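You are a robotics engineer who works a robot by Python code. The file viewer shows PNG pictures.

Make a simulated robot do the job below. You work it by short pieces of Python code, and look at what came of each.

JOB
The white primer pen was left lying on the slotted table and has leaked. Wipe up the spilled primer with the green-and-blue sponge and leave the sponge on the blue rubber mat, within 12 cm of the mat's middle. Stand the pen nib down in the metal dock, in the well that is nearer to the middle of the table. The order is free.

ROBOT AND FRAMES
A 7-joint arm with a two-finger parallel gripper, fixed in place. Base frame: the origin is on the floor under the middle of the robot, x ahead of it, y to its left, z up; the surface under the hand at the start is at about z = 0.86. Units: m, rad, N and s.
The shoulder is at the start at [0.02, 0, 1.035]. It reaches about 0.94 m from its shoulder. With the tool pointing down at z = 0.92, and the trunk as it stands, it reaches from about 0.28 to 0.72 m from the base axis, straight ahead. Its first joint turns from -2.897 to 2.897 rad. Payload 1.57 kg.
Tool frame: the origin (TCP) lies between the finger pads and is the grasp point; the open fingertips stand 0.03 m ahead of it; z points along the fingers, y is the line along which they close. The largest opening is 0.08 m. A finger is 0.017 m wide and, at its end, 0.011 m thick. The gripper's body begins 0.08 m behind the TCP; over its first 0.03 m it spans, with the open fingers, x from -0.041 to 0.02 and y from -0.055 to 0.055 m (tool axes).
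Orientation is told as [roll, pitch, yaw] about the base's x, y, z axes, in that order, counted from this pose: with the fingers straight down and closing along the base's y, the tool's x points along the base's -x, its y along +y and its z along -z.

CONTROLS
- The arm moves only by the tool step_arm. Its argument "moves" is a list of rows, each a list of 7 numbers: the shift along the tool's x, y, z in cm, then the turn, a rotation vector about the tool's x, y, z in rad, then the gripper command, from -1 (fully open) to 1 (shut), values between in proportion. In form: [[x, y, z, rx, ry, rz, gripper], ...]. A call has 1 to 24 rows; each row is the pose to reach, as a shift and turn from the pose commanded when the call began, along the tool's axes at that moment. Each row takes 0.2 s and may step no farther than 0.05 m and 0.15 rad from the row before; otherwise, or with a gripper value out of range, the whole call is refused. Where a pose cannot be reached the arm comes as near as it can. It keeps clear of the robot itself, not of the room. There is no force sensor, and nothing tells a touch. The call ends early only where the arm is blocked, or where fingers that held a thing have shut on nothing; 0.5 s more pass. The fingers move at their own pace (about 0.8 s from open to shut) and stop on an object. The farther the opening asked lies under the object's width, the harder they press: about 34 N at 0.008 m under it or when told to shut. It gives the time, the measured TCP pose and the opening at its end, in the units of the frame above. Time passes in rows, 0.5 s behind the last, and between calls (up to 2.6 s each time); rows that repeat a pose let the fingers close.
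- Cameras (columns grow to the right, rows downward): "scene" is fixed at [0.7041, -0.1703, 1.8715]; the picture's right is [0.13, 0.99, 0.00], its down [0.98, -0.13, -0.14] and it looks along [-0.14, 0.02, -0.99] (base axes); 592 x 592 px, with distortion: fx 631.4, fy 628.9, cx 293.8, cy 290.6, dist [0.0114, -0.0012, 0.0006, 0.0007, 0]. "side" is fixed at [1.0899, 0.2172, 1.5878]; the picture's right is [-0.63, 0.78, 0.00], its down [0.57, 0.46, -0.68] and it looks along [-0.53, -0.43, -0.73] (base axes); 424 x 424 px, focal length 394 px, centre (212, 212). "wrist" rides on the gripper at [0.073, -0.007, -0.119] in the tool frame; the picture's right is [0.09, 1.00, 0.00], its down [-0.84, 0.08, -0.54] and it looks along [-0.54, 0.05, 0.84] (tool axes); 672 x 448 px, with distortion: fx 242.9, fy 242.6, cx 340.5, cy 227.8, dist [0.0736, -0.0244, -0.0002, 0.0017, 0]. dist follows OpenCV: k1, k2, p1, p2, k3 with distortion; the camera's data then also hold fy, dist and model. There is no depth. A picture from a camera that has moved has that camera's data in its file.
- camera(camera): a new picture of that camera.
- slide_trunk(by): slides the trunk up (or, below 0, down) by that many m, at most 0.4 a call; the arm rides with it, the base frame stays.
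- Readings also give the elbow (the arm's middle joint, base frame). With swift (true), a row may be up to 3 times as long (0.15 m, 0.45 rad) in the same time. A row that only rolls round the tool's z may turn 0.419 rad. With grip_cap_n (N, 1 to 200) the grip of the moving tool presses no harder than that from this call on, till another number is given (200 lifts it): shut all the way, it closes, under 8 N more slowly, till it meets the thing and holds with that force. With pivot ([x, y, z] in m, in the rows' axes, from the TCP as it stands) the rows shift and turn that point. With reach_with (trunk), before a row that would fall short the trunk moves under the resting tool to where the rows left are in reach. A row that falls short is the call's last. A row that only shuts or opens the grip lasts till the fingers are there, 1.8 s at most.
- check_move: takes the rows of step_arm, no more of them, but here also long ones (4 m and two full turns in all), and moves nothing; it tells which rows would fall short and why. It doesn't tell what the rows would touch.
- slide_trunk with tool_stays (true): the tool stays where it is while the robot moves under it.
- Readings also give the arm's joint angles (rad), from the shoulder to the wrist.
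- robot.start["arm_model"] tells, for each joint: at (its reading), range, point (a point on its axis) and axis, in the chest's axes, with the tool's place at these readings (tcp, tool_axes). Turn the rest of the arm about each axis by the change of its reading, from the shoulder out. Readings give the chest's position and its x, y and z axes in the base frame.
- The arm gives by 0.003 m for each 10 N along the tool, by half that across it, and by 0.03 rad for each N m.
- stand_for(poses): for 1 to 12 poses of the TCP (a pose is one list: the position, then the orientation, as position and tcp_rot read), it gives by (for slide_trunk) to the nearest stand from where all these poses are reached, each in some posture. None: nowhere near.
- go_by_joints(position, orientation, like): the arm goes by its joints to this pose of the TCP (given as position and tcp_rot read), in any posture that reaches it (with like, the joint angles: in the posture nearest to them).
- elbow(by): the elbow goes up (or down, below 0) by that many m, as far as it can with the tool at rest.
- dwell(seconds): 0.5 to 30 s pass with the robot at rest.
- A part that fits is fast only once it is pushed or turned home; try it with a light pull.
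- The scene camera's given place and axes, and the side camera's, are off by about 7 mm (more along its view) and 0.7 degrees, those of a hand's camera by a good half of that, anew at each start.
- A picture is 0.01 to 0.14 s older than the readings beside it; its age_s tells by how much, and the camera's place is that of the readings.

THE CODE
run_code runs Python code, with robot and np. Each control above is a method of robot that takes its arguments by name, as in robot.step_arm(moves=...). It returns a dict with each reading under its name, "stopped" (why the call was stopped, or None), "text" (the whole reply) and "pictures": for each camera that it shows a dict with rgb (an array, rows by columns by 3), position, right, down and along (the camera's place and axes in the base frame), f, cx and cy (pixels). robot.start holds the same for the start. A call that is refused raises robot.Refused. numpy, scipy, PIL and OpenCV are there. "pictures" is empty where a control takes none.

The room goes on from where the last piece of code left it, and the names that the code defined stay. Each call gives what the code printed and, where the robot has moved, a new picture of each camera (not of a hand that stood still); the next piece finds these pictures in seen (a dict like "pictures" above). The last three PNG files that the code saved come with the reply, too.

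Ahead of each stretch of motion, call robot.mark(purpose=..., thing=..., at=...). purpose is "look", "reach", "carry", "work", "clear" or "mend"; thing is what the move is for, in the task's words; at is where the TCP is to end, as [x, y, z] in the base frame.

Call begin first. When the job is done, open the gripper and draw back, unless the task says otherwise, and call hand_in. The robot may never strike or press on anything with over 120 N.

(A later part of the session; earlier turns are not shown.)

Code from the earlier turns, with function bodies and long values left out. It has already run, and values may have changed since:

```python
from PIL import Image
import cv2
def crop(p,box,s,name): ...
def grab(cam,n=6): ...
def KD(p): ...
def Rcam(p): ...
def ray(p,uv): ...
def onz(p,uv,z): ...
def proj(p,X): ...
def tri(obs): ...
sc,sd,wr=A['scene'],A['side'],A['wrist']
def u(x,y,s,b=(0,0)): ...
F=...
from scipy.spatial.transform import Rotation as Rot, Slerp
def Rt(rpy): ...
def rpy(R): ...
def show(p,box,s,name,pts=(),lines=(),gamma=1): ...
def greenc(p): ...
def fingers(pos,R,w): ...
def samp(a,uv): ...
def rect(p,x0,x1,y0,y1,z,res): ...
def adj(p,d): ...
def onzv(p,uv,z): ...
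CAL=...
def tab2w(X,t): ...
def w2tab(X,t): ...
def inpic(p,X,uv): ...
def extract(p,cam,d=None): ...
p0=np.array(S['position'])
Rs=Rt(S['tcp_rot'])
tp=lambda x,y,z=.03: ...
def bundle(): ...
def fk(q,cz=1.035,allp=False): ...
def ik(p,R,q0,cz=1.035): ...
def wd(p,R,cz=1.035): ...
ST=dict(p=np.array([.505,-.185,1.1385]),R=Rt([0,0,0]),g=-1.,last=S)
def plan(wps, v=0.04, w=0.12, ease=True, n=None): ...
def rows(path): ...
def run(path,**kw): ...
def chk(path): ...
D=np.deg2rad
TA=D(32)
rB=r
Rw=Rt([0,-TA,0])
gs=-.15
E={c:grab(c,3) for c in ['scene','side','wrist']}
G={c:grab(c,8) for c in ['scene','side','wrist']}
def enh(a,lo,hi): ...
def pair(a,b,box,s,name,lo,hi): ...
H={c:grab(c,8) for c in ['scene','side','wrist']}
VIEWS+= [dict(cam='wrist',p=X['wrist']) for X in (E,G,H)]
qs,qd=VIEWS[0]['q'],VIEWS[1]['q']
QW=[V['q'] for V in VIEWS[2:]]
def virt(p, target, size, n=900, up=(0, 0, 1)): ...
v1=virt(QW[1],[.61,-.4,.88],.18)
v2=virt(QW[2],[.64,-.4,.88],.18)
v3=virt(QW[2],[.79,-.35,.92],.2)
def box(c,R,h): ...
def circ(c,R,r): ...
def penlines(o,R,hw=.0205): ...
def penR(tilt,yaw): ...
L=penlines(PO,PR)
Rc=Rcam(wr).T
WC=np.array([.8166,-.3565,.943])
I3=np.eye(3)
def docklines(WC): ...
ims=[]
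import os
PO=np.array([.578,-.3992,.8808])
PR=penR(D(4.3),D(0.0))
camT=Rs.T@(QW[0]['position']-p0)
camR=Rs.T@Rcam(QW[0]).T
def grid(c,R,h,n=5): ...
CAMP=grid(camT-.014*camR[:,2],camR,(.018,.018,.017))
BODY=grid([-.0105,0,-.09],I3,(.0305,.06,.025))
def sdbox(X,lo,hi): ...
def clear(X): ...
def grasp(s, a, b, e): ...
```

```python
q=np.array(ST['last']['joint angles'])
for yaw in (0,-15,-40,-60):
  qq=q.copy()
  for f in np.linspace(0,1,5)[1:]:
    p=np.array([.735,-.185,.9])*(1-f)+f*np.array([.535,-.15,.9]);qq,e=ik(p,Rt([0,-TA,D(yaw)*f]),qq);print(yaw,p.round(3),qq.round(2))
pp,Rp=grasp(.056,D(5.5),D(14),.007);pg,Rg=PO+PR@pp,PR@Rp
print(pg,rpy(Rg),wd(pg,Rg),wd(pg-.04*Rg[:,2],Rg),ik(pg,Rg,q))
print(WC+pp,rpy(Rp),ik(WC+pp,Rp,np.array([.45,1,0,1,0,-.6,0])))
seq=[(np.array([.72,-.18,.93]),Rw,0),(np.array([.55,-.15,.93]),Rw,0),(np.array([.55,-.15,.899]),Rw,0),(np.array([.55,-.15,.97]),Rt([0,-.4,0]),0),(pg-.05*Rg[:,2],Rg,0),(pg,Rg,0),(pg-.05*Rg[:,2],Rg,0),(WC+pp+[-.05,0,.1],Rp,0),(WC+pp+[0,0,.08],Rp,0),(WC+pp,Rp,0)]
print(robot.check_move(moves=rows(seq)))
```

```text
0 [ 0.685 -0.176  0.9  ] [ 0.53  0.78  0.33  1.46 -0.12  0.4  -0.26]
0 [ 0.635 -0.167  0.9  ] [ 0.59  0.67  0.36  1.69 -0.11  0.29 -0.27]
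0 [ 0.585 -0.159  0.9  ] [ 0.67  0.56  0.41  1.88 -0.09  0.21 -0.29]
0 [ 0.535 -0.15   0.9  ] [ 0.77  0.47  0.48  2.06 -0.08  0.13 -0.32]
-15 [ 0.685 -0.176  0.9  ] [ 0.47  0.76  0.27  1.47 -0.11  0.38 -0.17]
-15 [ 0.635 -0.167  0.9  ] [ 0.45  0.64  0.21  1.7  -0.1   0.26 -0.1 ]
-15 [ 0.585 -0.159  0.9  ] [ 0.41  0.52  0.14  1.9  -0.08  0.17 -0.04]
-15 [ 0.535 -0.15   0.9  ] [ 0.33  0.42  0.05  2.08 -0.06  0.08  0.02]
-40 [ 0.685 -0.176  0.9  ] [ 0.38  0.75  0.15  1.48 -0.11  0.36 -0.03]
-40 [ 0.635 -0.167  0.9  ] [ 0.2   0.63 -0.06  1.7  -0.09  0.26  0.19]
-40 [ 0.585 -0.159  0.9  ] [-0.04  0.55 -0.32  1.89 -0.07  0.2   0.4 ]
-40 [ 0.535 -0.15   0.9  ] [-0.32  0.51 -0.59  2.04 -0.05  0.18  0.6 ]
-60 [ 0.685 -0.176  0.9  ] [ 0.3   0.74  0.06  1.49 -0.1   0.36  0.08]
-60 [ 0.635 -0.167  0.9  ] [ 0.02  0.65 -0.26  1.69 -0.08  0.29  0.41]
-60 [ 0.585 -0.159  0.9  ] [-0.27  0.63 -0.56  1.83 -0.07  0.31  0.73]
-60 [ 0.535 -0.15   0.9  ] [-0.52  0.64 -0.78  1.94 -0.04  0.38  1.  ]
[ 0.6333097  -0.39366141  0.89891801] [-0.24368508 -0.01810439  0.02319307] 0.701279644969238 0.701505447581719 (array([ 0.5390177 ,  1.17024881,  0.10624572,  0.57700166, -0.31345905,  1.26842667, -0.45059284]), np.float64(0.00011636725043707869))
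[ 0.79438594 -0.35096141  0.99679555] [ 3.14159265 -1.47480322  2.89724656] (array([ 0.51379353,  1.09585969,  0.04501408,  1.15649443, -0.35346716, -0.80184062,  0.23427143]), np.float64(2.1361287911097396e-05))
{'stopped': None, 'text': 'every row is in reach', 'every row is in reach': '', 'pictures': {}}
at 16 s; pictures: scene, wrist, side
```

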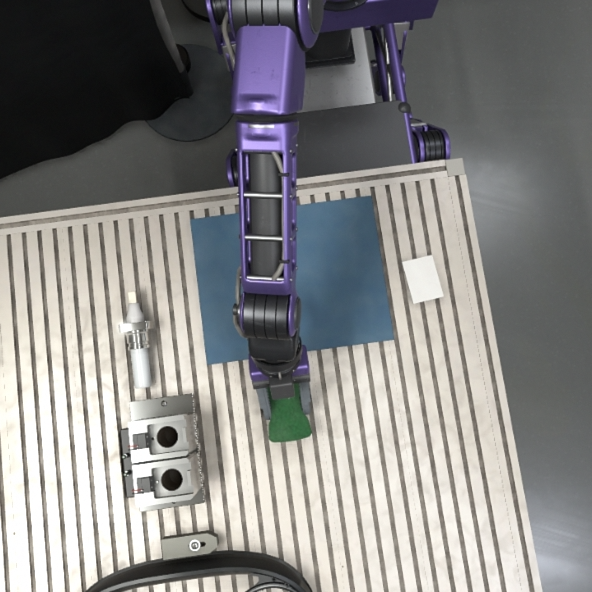

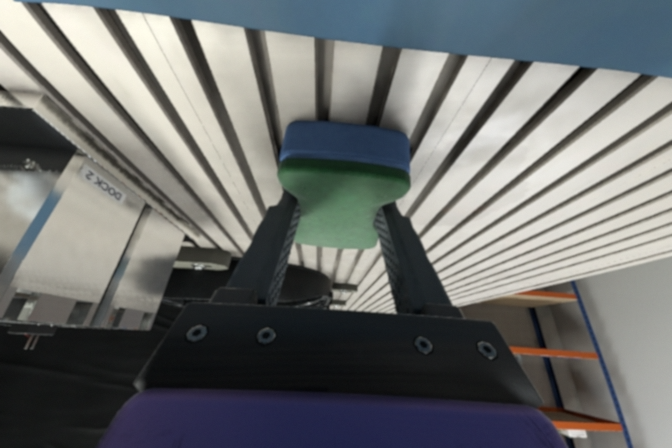

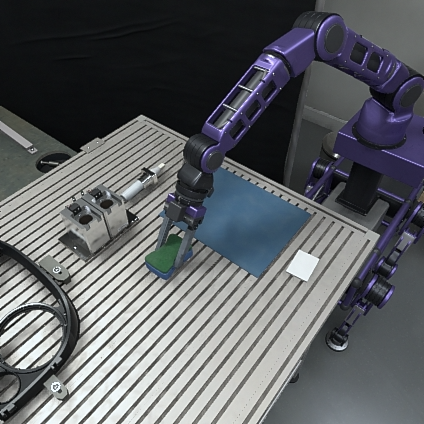

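```python
pm=np.array([.54,-.15,.898]);Rm=Rt([0,-TA,D(-8)])
path=plan([(np.array([.728,-.184,.918]),Rw,gs),(np.array([.64,-.167,.935]),Rt([0,-TA,D(-4)]),gs),(pm+[.005,0,.018],Rm,gs),(pm,Rm,gs)],v=.03)
robot.mark(purpose='carry',thing='green-and-blue sponge',at=pm.tolist())
r=run(path)
robot.mark(purpose='clear',thing='green-and-blue sponge',at=(pm+[-.01,0,.06]).tolist())
r=run([(pm,Rm,-1)]+[(pm+np.array([-.01,0,.06])*f,Rt([0,-TA+.1*f*f,D(-8)]),-1) for f in (.12,.45,.8,1)])
```

```text
t: 18.7
position: [0.5399, -0.1512, 0.8992]
tcp_rot: [-0.002, -0.558, -0.139]
gripper_width: 0.0471
joint angles: [0.539, 0.443, 0.258, 2.061, -0.066, 0.099, -0.133]
elbow: [0.1844, -0.0881, 1.345]
joints allow a turn about the tool's z of: [4.363, -4.014]
trunk travel left (down, up): [-0.05, 0.065]
chest position: [0.0002, -0.0002, 1.0351]
chest axes: [[1.0, 0.0, 0.0], [0.0, 1.0, 0.0], [0.0, 0.0, 1.0]]
cmd [ 0.54  -0.15   0.898] [ 0.    -0.559 -0.14 ] err [-0.0001 -0.0012  0.0012]
t: 20.6
position: [0.5291, -0.1491, 0.9578]
tcp_rot: [-0.004, -0.455, -0.137]
gripper_width: 0.08
joint angles: [0.607, 0.337, 0.34, 1.976, -0.098, 0.398, -0.089]
elbow: [0.1497, -0.0736, 1.3619]
joints allow a turn about the tool's z of: [4.189, -3.84]
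trunk travel left (down, up): [-0.05, 0.065]
chest position: [0.0003, -0.0001, 1.0347]
chest axes: [[1.0, 0.0, -0.0002], [0.0, 1.0, -0.0001], [0.0002, 0.0001, 1.0]]
cmd [ 0.53  -0.15   0.958] [ 0.    -0.459 -0.14 ] err [-0.0009  0.0009 -0.0002]
at 21 s; pictures: scene, wrist, side
```

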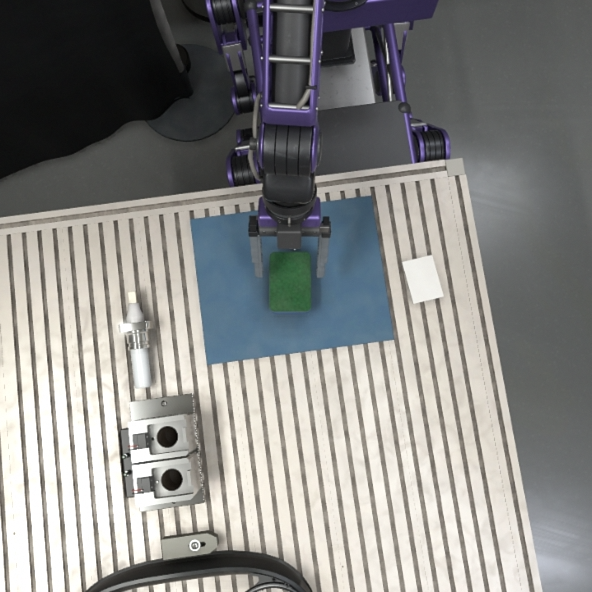

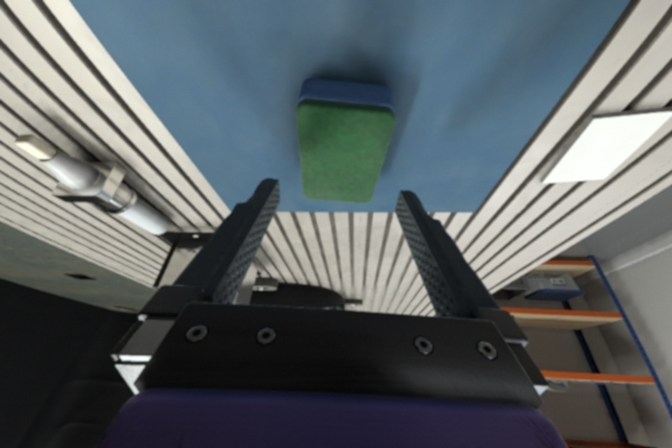

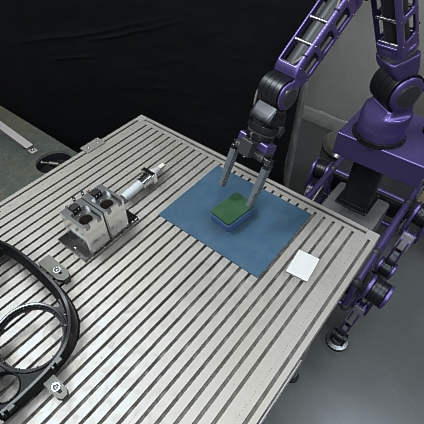

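```python
J={c:grab(c) for c in ['scene','side','wrist']};rJ=r
VIEWS.append(dict(cam='wrist',p=J['wrist']))
X=onzv(qs,greenc(J['scene']),.892)[:,:2];print('sponge',cv2.minAreaRect((X*1000).astype(np.float32)))
pre=pg-.038*Rg[:,2]
mid=Slerp([0,1],Rot.from_matrix([ST['R'],Rg]))(.85).as_matrix()
path=plan([(np.array([.617,-.355,.972]),mid,0),(pre,Rg,0)],v=.033)
chk(path+[(pg,Rg,0)])
robot.mark(purpose='reach',thing='white primer pen',at=pg.tolist())
r=run(path)
```

```text
sponge ((549.8375244140625, -151.4400634765625), (62.86738967895508, 92.40227508544922), 81.91417694091797)
13 every row is in reach
t: 23.6
position: [0.6315, -0.3844, 0.9365]
tcp_rot: [-0.244, -0.016, 0.025]
gripper_width: 0.0417
joint angles: [0.539, 1.122, 0.147, 0.569, -0.347, 1.333, -0.443]
elbow: [0.3139, -0.1719, 1.1572]
joints allow a turn about the tool's z of: [3.665, -2.618]
trunk travel left (down, up): [-0.05, 0.065]
chest position: [-0.0, -0.0002, 1.0348]
chest axes: [[1.0, 0.0, 0.0002], [0.0, 1.0, -0.0001], [-0.0002, 0.0001, 1.0]]
cmd [ 0.6324 -0.3845  0.9358] [-0.244 -0.018  0.023] err [-0.0009  0.0001  0.0007]
at 24 s; pictures: scene, wrist, side
```

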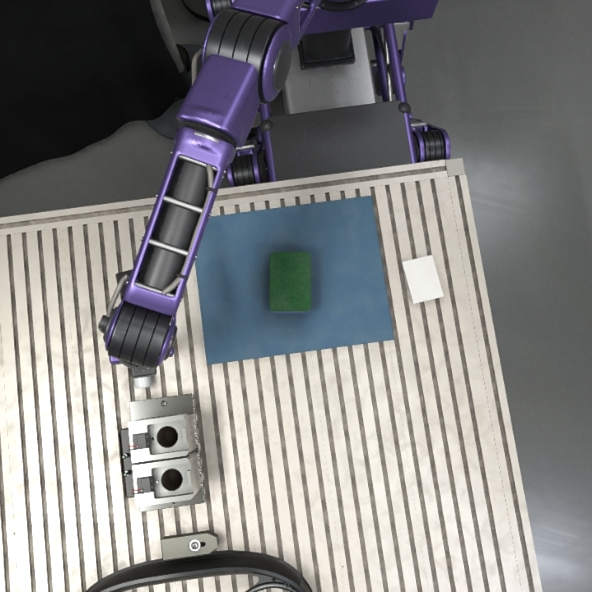

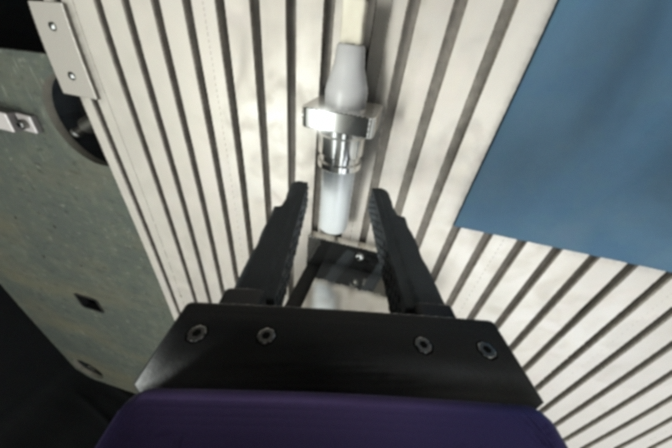

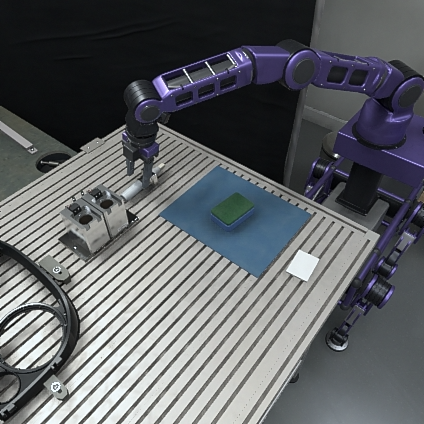

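```python
K_={c:grab(c) for c in ['scene','side','wrist']};rK=r
VIEWS.append(dict(cam='wrist',p=K_['wrist']));bundle()
qs,qd=VIEWS[0]['q'],VIEWS[1]['q'];QW=[V['q'] for V in VIEWS[2:]]
qk=adj(K_['wrist'],CAL['wrist']);print(QW[-1]['position']-qk['position'],proj(QW[-1],PO)-proj(qk,PO))
LF=fingers(np.array(r['position']),Rt(r['tcp_rot']),r['gripper_width'])
show(qk,(250,0,430,260),5,'a.png',lines=penlines(PO,PR)+LF)
show(adj(K_['side'],CAL['side']),(105,135,185,215),10,'b.png',lines=LF,gamma=.7)
v=virt(QW[-2],[.6,-.4,.88],.16,n=1100);show(v,(0,200,1100,900),1,'c.png',lines=penlines(PO,PR))
```

```text
[(458, 0.06), (432, 0.06), (355, 0.09), (134, 0.09), (100, 0.19), (83, 0.1), (115, 0.11), (111, 0.08), (236, 0.1), (146, 0.08)] [[0.5, -0.1], [-0.2, -0.1], [0.1, -0.1], [-0.2, -0.1], [2.0, 0.1], [-0.7, -0.0], [1.8, 1.4], [-1.2, -0.1]]
scene [ 0.00559  0.00078  0.00617  0.00255 -0.00102  0.00524]
side [-0.00027 -0.00088 -0.00355 -0.00495  0.00261  0.00432]
wrist [ 0.00139  0.00414 -0.00236  0.0002   0.00457 -0.00087]
tab [ 0.86011 -0.00199 -0.24624  0.02496  0.42033  0.66064 -0.29955  0.00021  0.00197]
sig tab [0.0005 0.0011 0.0004 0.     0.0005 0.0004 0.0004 0.0004 0.0002]
[-0.00017332 -0.00001274 -0.00039772] [[-0.35664349  0.69484502]]
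at 24 s; pictures: a.png, b.png, c.png
```

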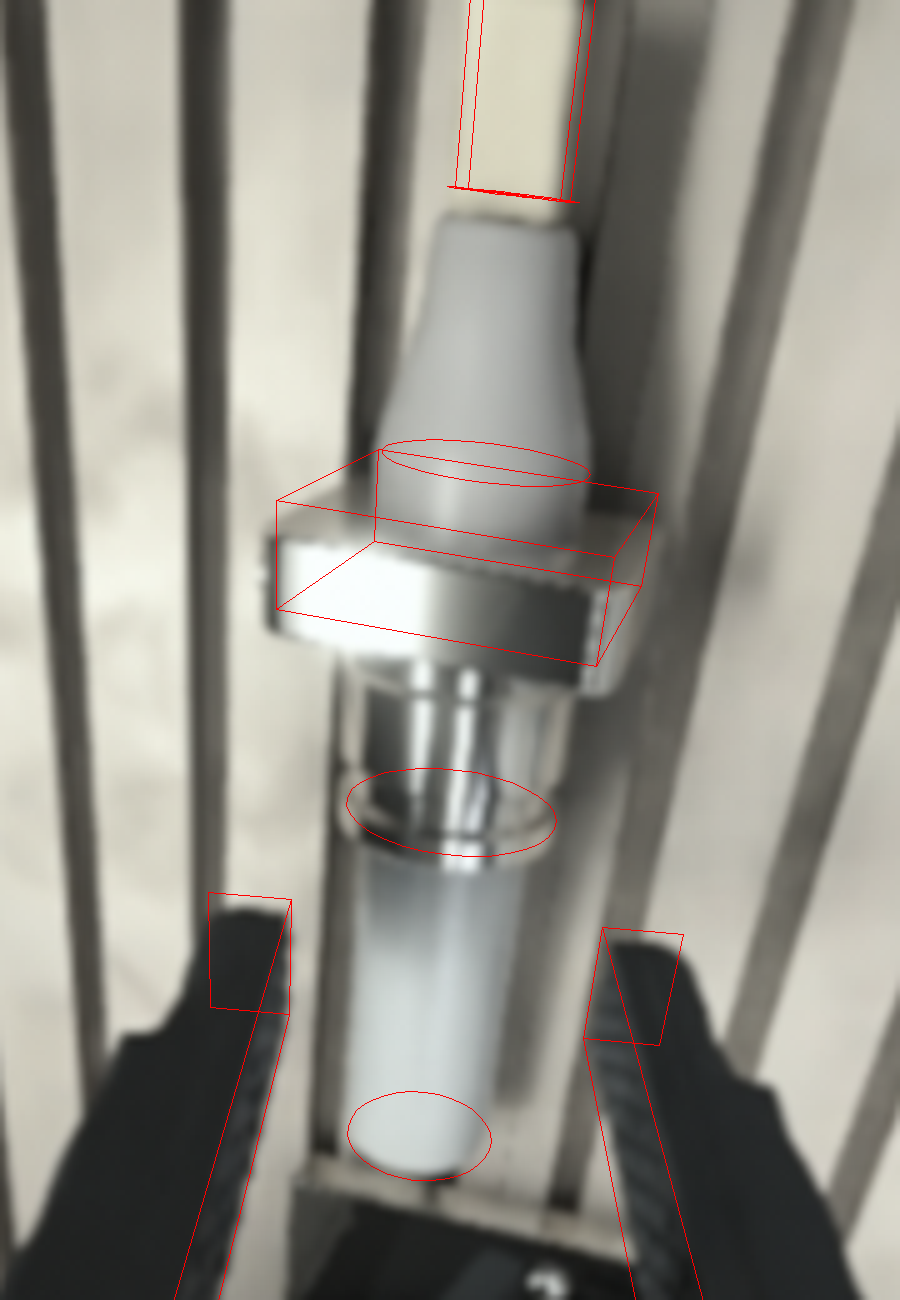

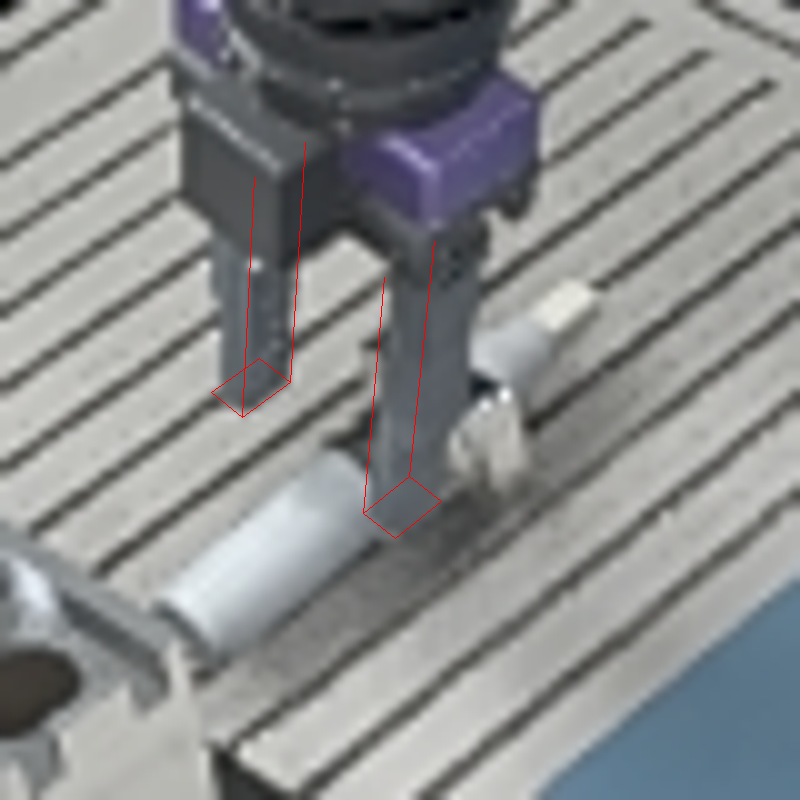

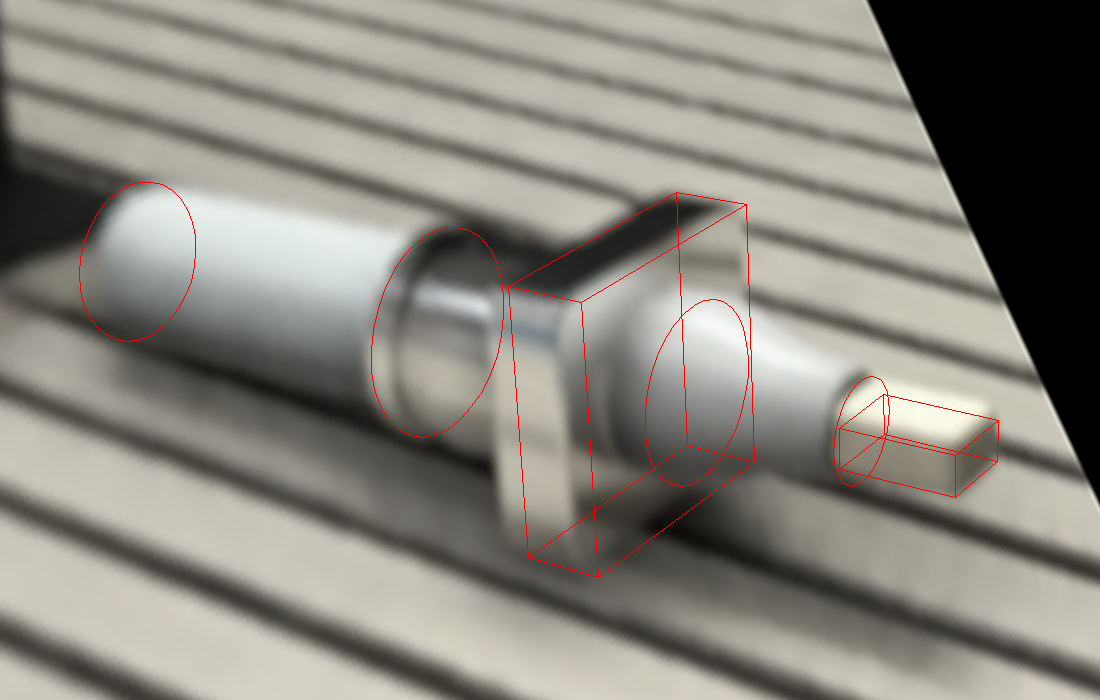

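```python
def rrect(c,R,hx,hy,rad):
    pts=[]
    for k,(sx,sy) in enumerate([(1,1),(-1,1),(-1,-1),(1,-1)]):
        for t in np.linspace(0,np.pi/2,5)+k*np.pi/2:pts.append([sx*(hx-rad)+rad*np.cos(t),sy*(hy-rad)+rad*np.sin(t),0])
    return np.array(c)+np.array(pts+pts[:1])@R.T
def penlines(o,R,cam=None):
    z=R[:,2];L=[rrect(o+s*z,R,.020,.0225,.004) for s in (0,.012)]+box(o-.0395*z,R,(.004,.006,.009))
    for s,rr in ((.042,.0165),(.102,.0135),(-.0305,.008),(-.008,.0137)):L.append(circ(o+s*z,R,rr))
    if cam is not None:
        n=np.cross(z,cam['position']-o);n/=np.linalg.norm(n)
        for sg in(-1,1):L.append(np.array([o+s*z+sg*.0135*n for s in np.linspace(.042,.102,5)]))
    return L
PO=np.array([.5805,-.3993,.8811]);PR=penR(D(4.2),D(0.1))
show(qk,(250,0,430,260),5,'a.png',lines=penlines(PO,PR,qk))
v=virt(QW[-2],[.6,-.4,.88],.16,n=1100);show(v,(0,200,1100,900),1,'b.png',lines=penlines(PO,PR,v))
ims=[]
for p in (qs,qd,QW[2],QW[1]):
    v=virt(p,[.605,-.4,.88],.18,n=650,up=(0,0,1) if p is not qs else (0,-1,0));show(v,(0,125,650,525),1,'c.png',lines=penlines(PO,PR,v));ims.append(np.array(Image.open('c.png')))
Image.fromarray(np.vstack([np.hstack(ims[:2]),np.hstack(ims[2:])])).save('c.png')
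```

```text
at 24 s; pictures: a.png, b.png, c.png
```

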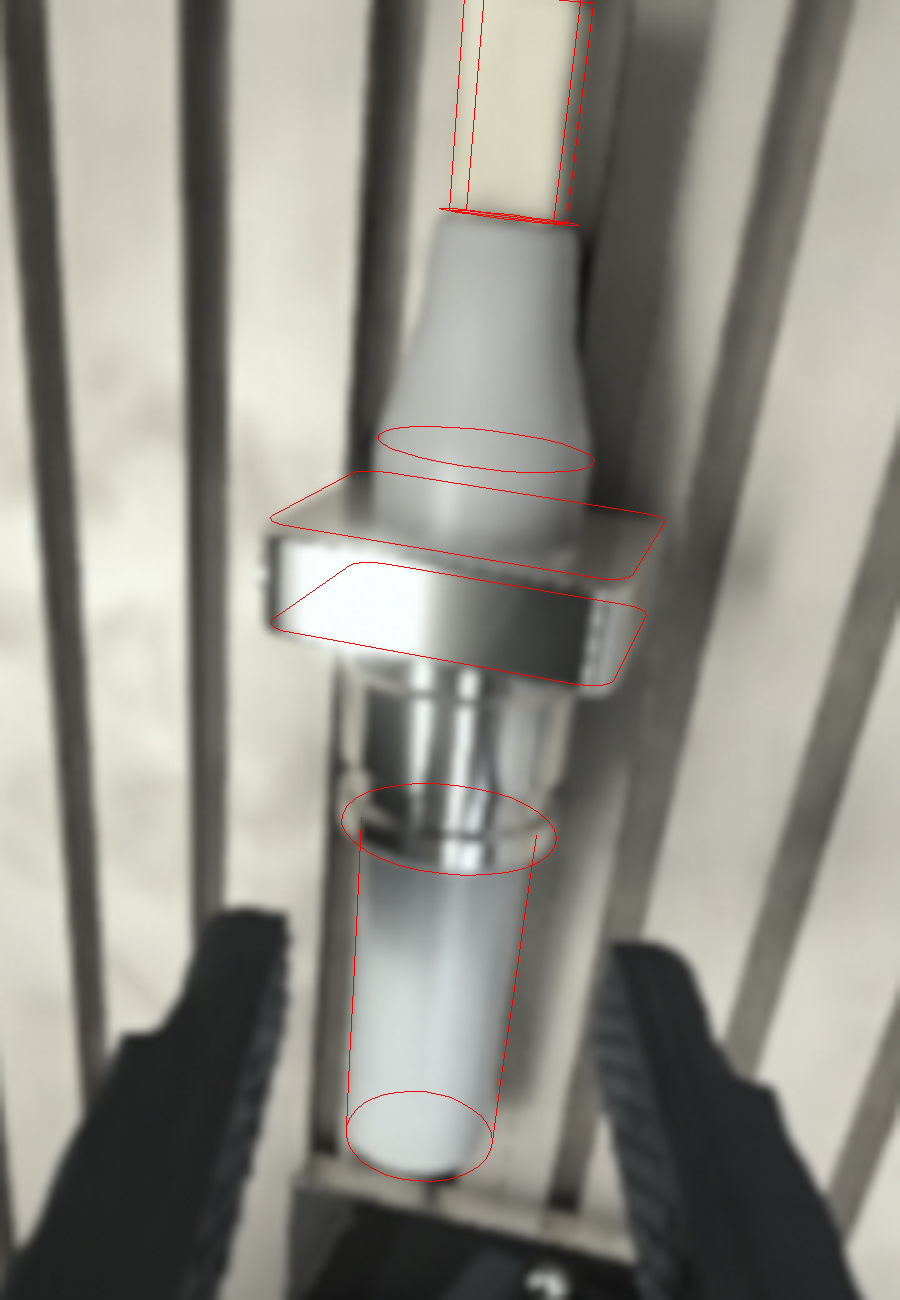

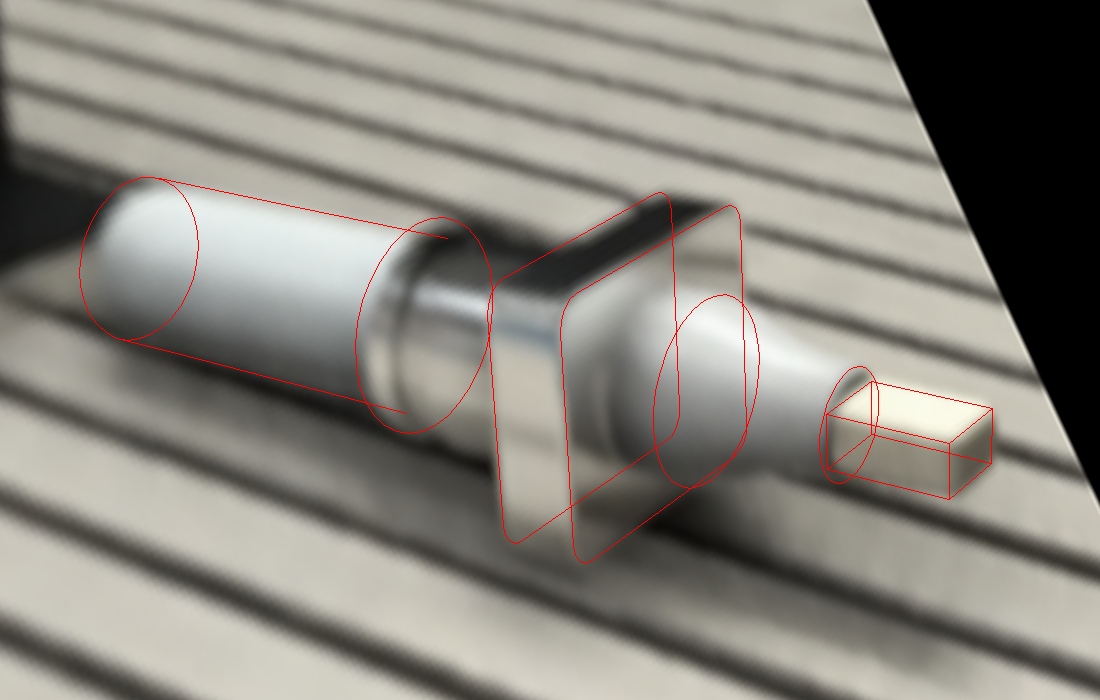

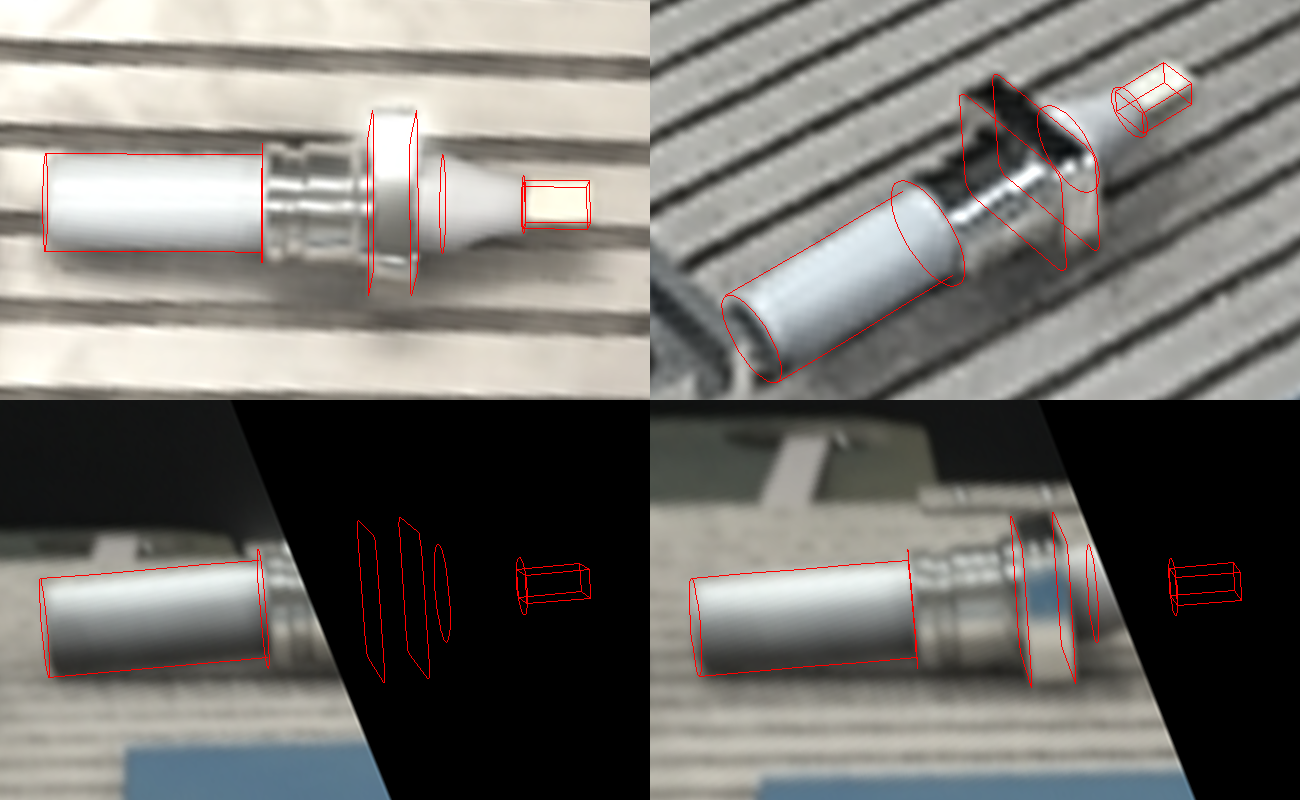

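```python
PO=np.array([.5805,-.3994,.8807]);PR=penR(D(4.2),D(0.05))
pp,Rp=grasp(.0555,D(5.5),D(14),.008);pg,Rg=PO+PR@pp,PR@Rp;print(pg,wd(pg,Rg))
path=[(p,R,.1) for p,R,g in plan([(pg,Rg,.1)],n=5)]+[(pg,Rg,1)]
chk(path)
robot.mark(purpose='reach',thing='white primer pen',at=pg.tolist())
r=run(path);rL=r
L_={c:grab(c) for c in ['side','wrist']};ql=adj(L_['wrist'],CAL['wrist'])
LF=fingers(np.array(r['position']),Rt(r['tcp_rot']),r['gripper_width'])
show(ql,(250,0,430,280),5,'a.png',lines=penlines(PO,PR,ql)+LF)
show(adj(L_['side'],CAL['side']),(105,135,185,215),10,'b.png',lines=LF+penlines(PO,PR),gamma=.7)
```

```text
[ 0.63529955 -0.3940544   0.89798088] 0.7027163302658326
6 every row is in reach
t: 25.3
position: [0.636, -0.3944, 0.8975]
tcp_rot: [-0.246, -0.023, 0.025]
gripper_width: 0.0243
joint angles: [0.546, 1.182, 0.141, 0.557, -0.347, 1.276, -0.443]
elbow: [0.3169, -0.1752, 1.1374]
joints allow a turn about the tool's z of: [3.665, -2.618]
trunk travel left (down, up): [-0.05, 0.065]
chest position: [0.0002, -0.0002, 1.0348]
chest axes: [[1.0, 0.0, -0.0001], [0.0, 1.0, 0.0], [0.0001, 0.0, 1.0]]
cmd [ 0.6353 -0.3941  0.898 ] [-0.244 -0.02   0.024] err [ 0.0007 -0.0003 -0.0005]
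at 25 s; pictures: scene, wrist, side, a.png, b.png
```

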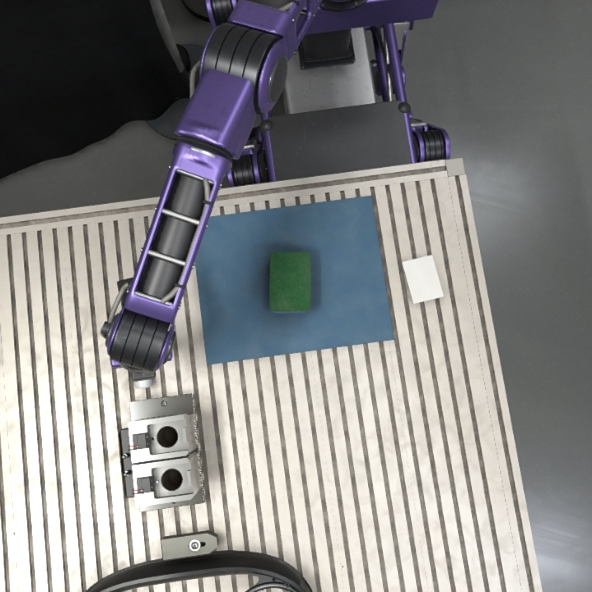

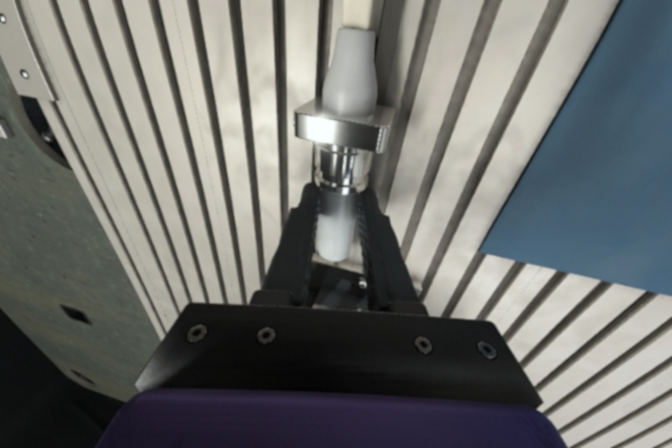

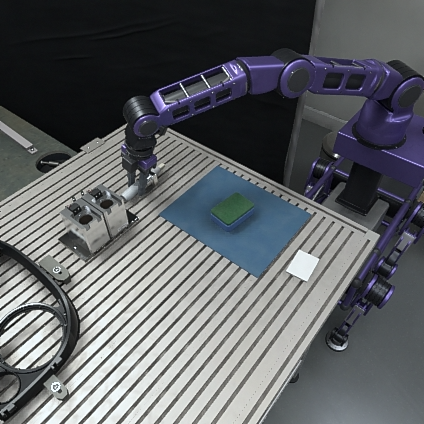

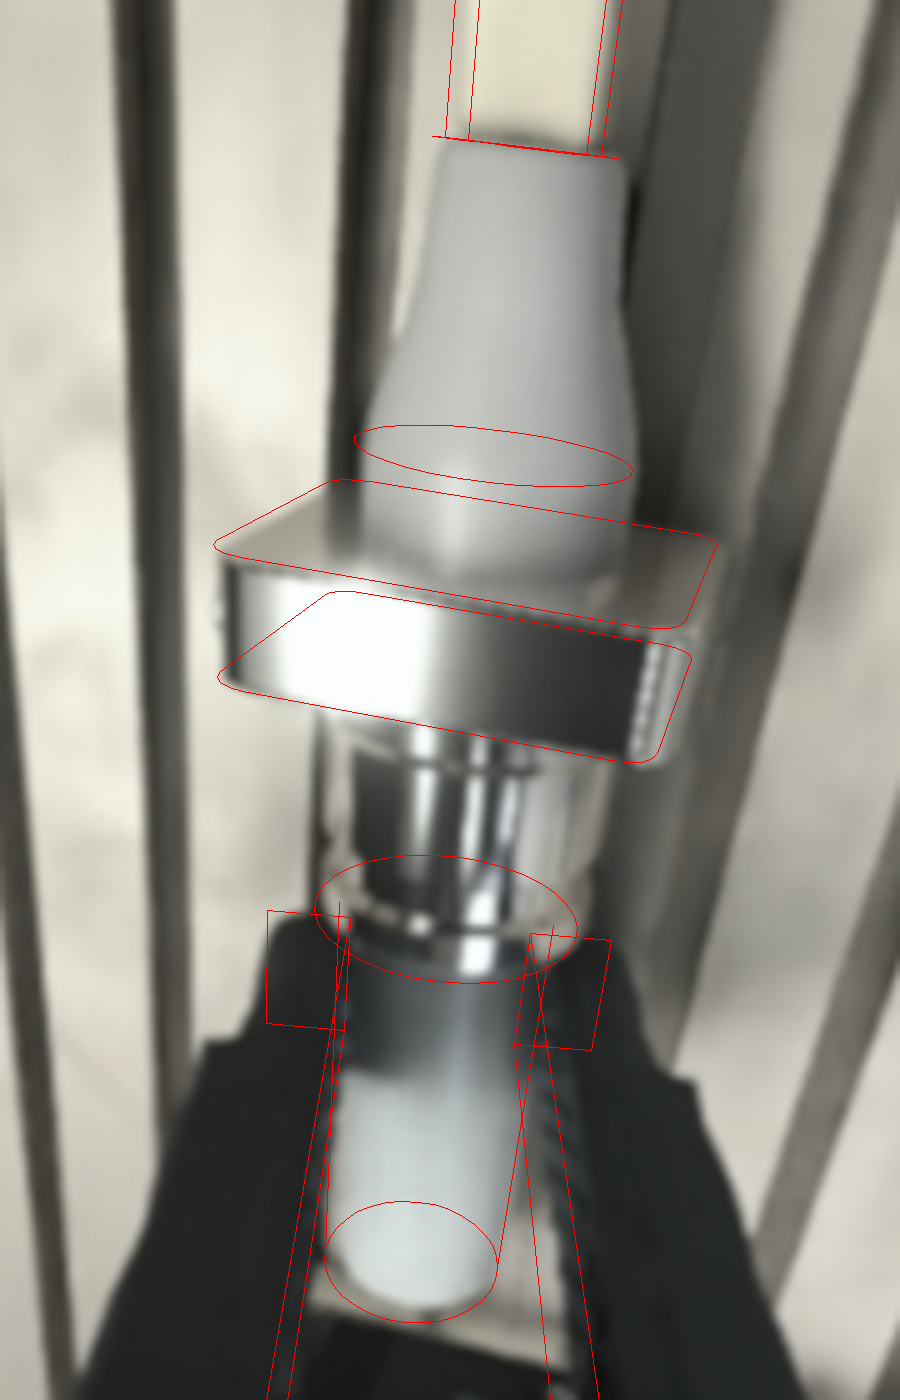

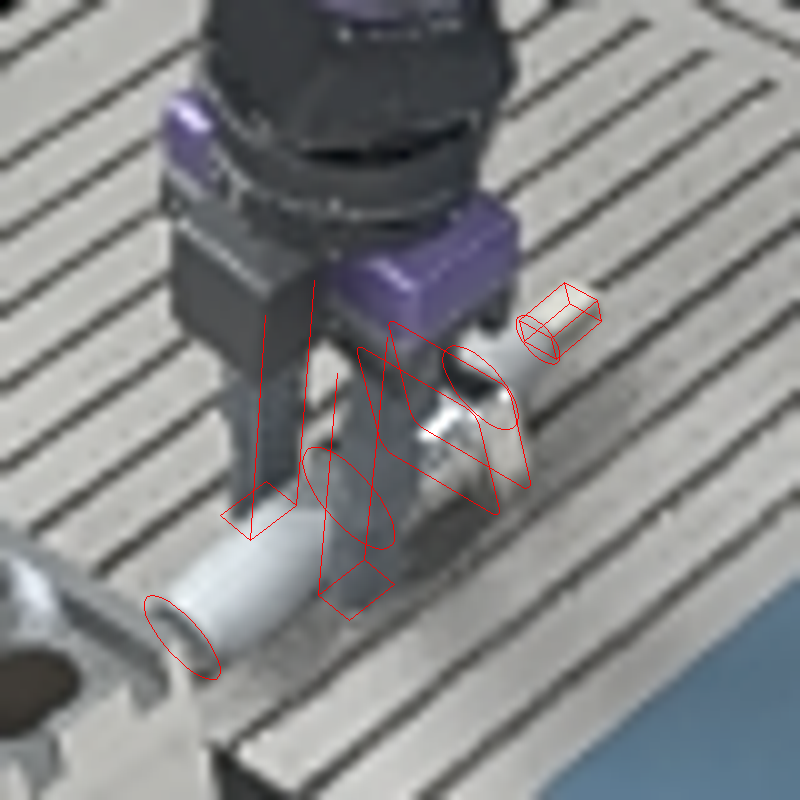

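```python
pM,RM=np.array(rL['position']),Rt(rL['tcp_rot'])
oT=RM.T@(PO-pM);RT=RM.T@PR;print(oT,RT)
for k in ('well1','well2'):print(k,tri([(qs,F[k][0]),(qd,F[k][1])]))
WC=np.array([.8168,-.3563,.943])
hov=WC+pp+[0,0,.075]
sl=Slerp([0,1],Rot.from_matrix([Rg,Rp]));Rz=lambda a:Rot.from_rotvec([0,0,a]).as_matrix()
wps=[(pg+[0,.006,.035],sl(.03).as_matrix(),1),(np.array([.665,-.378,1.02]),Rz(-.04)@sl(.35).as_matrix(),1),(np.array([.735,-.363,1.085]),Rz(-.06)@sl(.72).as_matrix(),1),(hov+[-.006,.001,.014],sl(.99).as_matrix(),1),(hov,Rp,1)]
path=plan(wps,v=.025,w=.11)
PEN=np.vstack(penlines(oT,RT));qq=np.array(rL['joint angles'])
for p,R,g in path:
    qq,e=ik(p,R,qq);print(p.round(3),qq.round(2),clear(p+PEN@R.T),clear(p+CAMP@R.T),clear(p+BODY@R.T)[0])
chk(path+[(WC+pp,Rp,1)])
```

```text
[0.0559793  0.00027636 0.01592895] [[ 0.09613373 -0.02411861 -0.99507618]
 [ 0.24411173  0.96974711  0.0000788 ]
 [ 0.96497035 -0.24291734  0.09911304]]
well1 (array([ 0.75704216, -0.35645741,  0.94282805]), [0.0001, 0.0001])
well2 (array([ 0.81688403, -0.35641744,  0.94311586]), [0.0003, 0.0003])
[ 0.635 -0.393  0.906] [ 0.55  1.16  0.14  0.58 -0.34  1.27 -0.44] [0.044, 0.019, 0.006] [0.167, 0.202, 0.147] 0.054
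[ 0.635 -0.39   0.922] [ 0.55  1.11  0.15  0.63 -0.34  1.25 -0.43] [0.044, 0.023, 0.021] [0.176, 0.215, 0.161] 0.058
[ 0.636 -0.387  0.941] [ 0.57  1.03  0.16  0.73 -0.32  1.18 -0.42] [0.043, 0.04, 0.037] [0.189, 0.231, 0.174] 0.068
[ 0.638 -0.385  0.959] [ 0.6   0.95  0.18  0.86 -0.3   1.05 -0.39] [0.038, 0.059, 0.05] [0.201, 0.242, 0.182] 0.081
[ 0.643 -0.383  0.975] [ 0.62  0.88  0.2   0.95 -0.28  0.95 -0.37] [0.03, 0.08, 0.062] [0.209, 0.248, 0.188] 0.095
[ 0.649 -0.382  0.991] [ 0.64  0.83  0.22  1.02 -0.26  0.84 -0.36] [0.024, 0.095, 0.074] [0.215, 0.251, 0.192] 0.108
[ 0.657 -0.38   1.005] [ 0.67  0.79  0.24  1.08 -0.23  0.74 -0.35] [0.032, 0.103, 0.081] [0.218, 0.252, 0.195] 0.121
[ 0.664 -0.378  1.018] [ 0.69  0.76  0.26  1.14 -0.21  0.64 -0.34] [0.048, 0.106, 0.086] [0.216, 0.25, 0.196] 0.131
[ 0.672 -0.376  1.031] [ 0.71  0.73  0.29  1.19 -0.18  0.53 -0.34] [0.055, 0.109, 0.092] [0.212, 0.247, 0.196] 0.138
[ 0.681 -0.374  1.044] [ 0.73  0.72  0.31  1.23 -0.16  0.43 -0.34] [0.056, 0.113, 0.099] [0.205, 0.243, 0.197] 0.141
[ 0.692 -0.372  1.057] [ 0.75  0.71  0.34  1.25 -0.14  0.33 -0.34] [0.052, 0.117, 0.106] [0.196, 0.237, 0.197] 0.142
[ 0.704 -0.369  1.069] [ 0.77  0.71  0.38  1.27 -0.13  0.23 -0.34] [0.048, 0.113, 0.113] [0.185, 0.228, 0.196] 0.142
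[ 0.716 -0.367  1.078] [ 0.78  0.72  0.41  1.29 -0.12  0.12 -0.34] [0.048, 0.112, 0.118] [0.172, 0.218, 0.19] 0.141
[ 0.728 -0.365  1.084] [ 0.8   0.74  0.45  1.3  -0.12  0.01 -0.34] [0.035, 0.112, 0.121] [0.155, 0.204, 0.18] 0.137
[ 0.739 -0.362  1.085] [ 0.82  0.78  0.51  1.31 -0.14 -0.11 -0.34] [0.021, 0.11, 0.119] [0.137, 0.187, 0.166] 0.13
[ 0.751 -0.359  1.085] [ 0.86  0.83  0.58  1.31 -0.19 -0.22 -0.33] [0.018, 0.109, 0.118] [0.117, 0.169, 0.151] 0.122
[ 0.763 -0.355  1.085] [ 0.88  0.89  0.64  1.29 -0.25 -0.32 -0.32] [0.018, 0.109, 0.118] [0.096, 0.152, 0.137] 0.114
[ 0.775 -0.352  1.085] [ 0.88  0.96  0.69  1.26 -0.32 -0.41 -0.3 ] [0.018, 0.109, 0.118] [0.075, 0.132, 0.124] 0.108
[ 0.786 -0.35   1.085] [ 0.88  1.03  0.73  1.22 -0.41 -0.49 -0.26] [0.02, 0.111, 0.12] [0.055, 0.112, 0.111] 0.101
[ 0.793 -0.35   1.08 ] [ 0.87  1.08  0.75  1.18 -0.45 -0.54 -0.25] [0.015, 0.106, 0.115] [0.041, 0.098, 0.1] 0.092
[ 0.796 -0.351  1.071] [ 0.87  1.1   0.75  1.17 -0.47 -0.55 -0.24] [0.007, 0.098, 0.107] [0.033, 0.087, 0.091] 0.082
22 every row is in reach
at 25 s; pictures: scene, wrist, side
```

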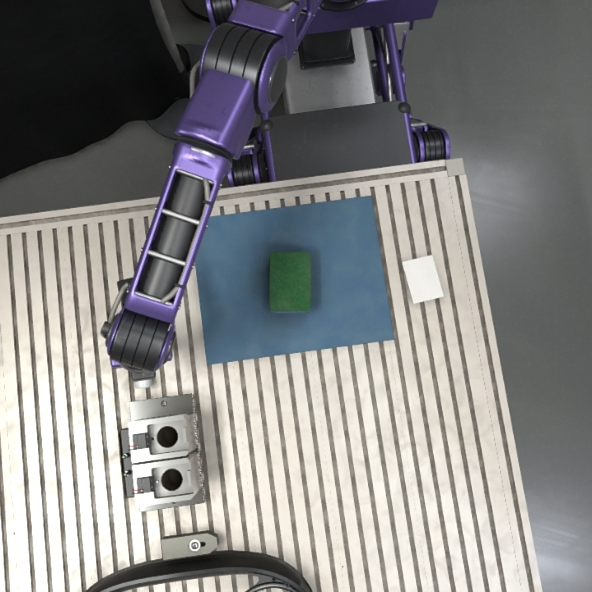

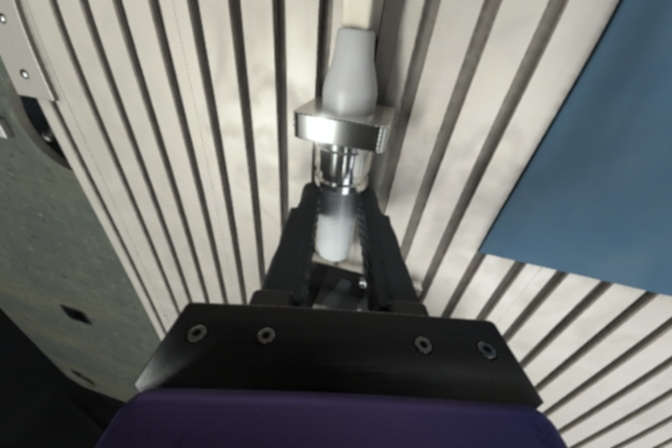

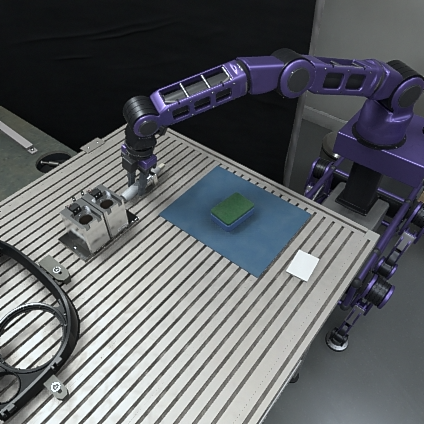

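```python
hov=WC+pp+[0,0,.078]
wps=[(pg+[0,.006,.035],sl(.03).as_matrix(),1),(np.array([.66,-.372,1.025]),Rz(-.07)@sl(.35).as_matrix(),1),(np.array([.73,-.355,1.092]),Rz(-.11)@sl(.72).as_matrix(),1),(hov+[-.007,.001,.016],sl(.99).as_matrix(),1),(hov,Rp,1)]
path=plan(wps,n=23);chk(path+[(WC+pp,Rp,1)])
print(np.min([clear(p+PEN@R.T) for p,R,g in path[2:-2]],0))
robot.mark(purpose='carry',thing='white primer pen',at=(WC+pp).tolist())
r=run(path);rM=r
M={c:grab(c) for c in ['scene','side','wrist']}
def inspect(M,r,oT,RT):
    p,R=np.array(r['position']),Rt(r['tcp_rot']);o,Q=p+R@oT,R@RT
    print('pen',o.round(4),np.rad2deg(Rot.from_matrix(Q).as_rotvec()).round(2))
    qm=adj(M['wrist'],CAL['wrist'])
    show(qm,(230,0,450,280),4,'a.png',lines=penlines(o,Q,qm))
    q=adj(M['side'],CAL['side']);show(q,(50,140,150,250),9,'b.png',lines=penlines(o,Q,q)+[circ(WC,I3,.015)],gamma=.8)
    q=adj(M['scene'],CAL['scene']);show(q,(100,420,210,530),9,'c.png',lines=penlines(o,Q,q)+[circ(WC,I3,.015)])
inspect(M,r,oT,RT)
```

```text
24 every row is in reach
[0.024 0.048 0.044]
t: 30.3
position: [0.7941, -0.3516, 1.074]
tcp_rot: [-3.127, -1.476, 2.884]
gripper_width: 0.0243
joint angles: [0.791, 1.044, 0.579, 1.162, -0.459, -0.583, -0.094]
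elbow: [0.2638, -0.2209, 1.1878]
joints allow a turn about the tool's z of: [5.934, -5.236]
trunk travel left (down, up): [-0.05, 0.065]
chest position: [-0.0002, 0.0007, 1.0339]
chest axes: [[1.0, 0.0, -0.0002], [0.0, 1.0, 0.0], [0.0002, 0.0, 1.0]]
cmd [ 0.7956 -0.351   1.0744] [ 3.142 -1.475  2.897] err [-0.0015 -0.0006 -0.0004]
pen [ 0.8147 -0.3565  1.0198] [-0.02  0.27  0.2 ]
at 30 s; pictures: scene, wrist, side, a.png, b.png, c.png
```

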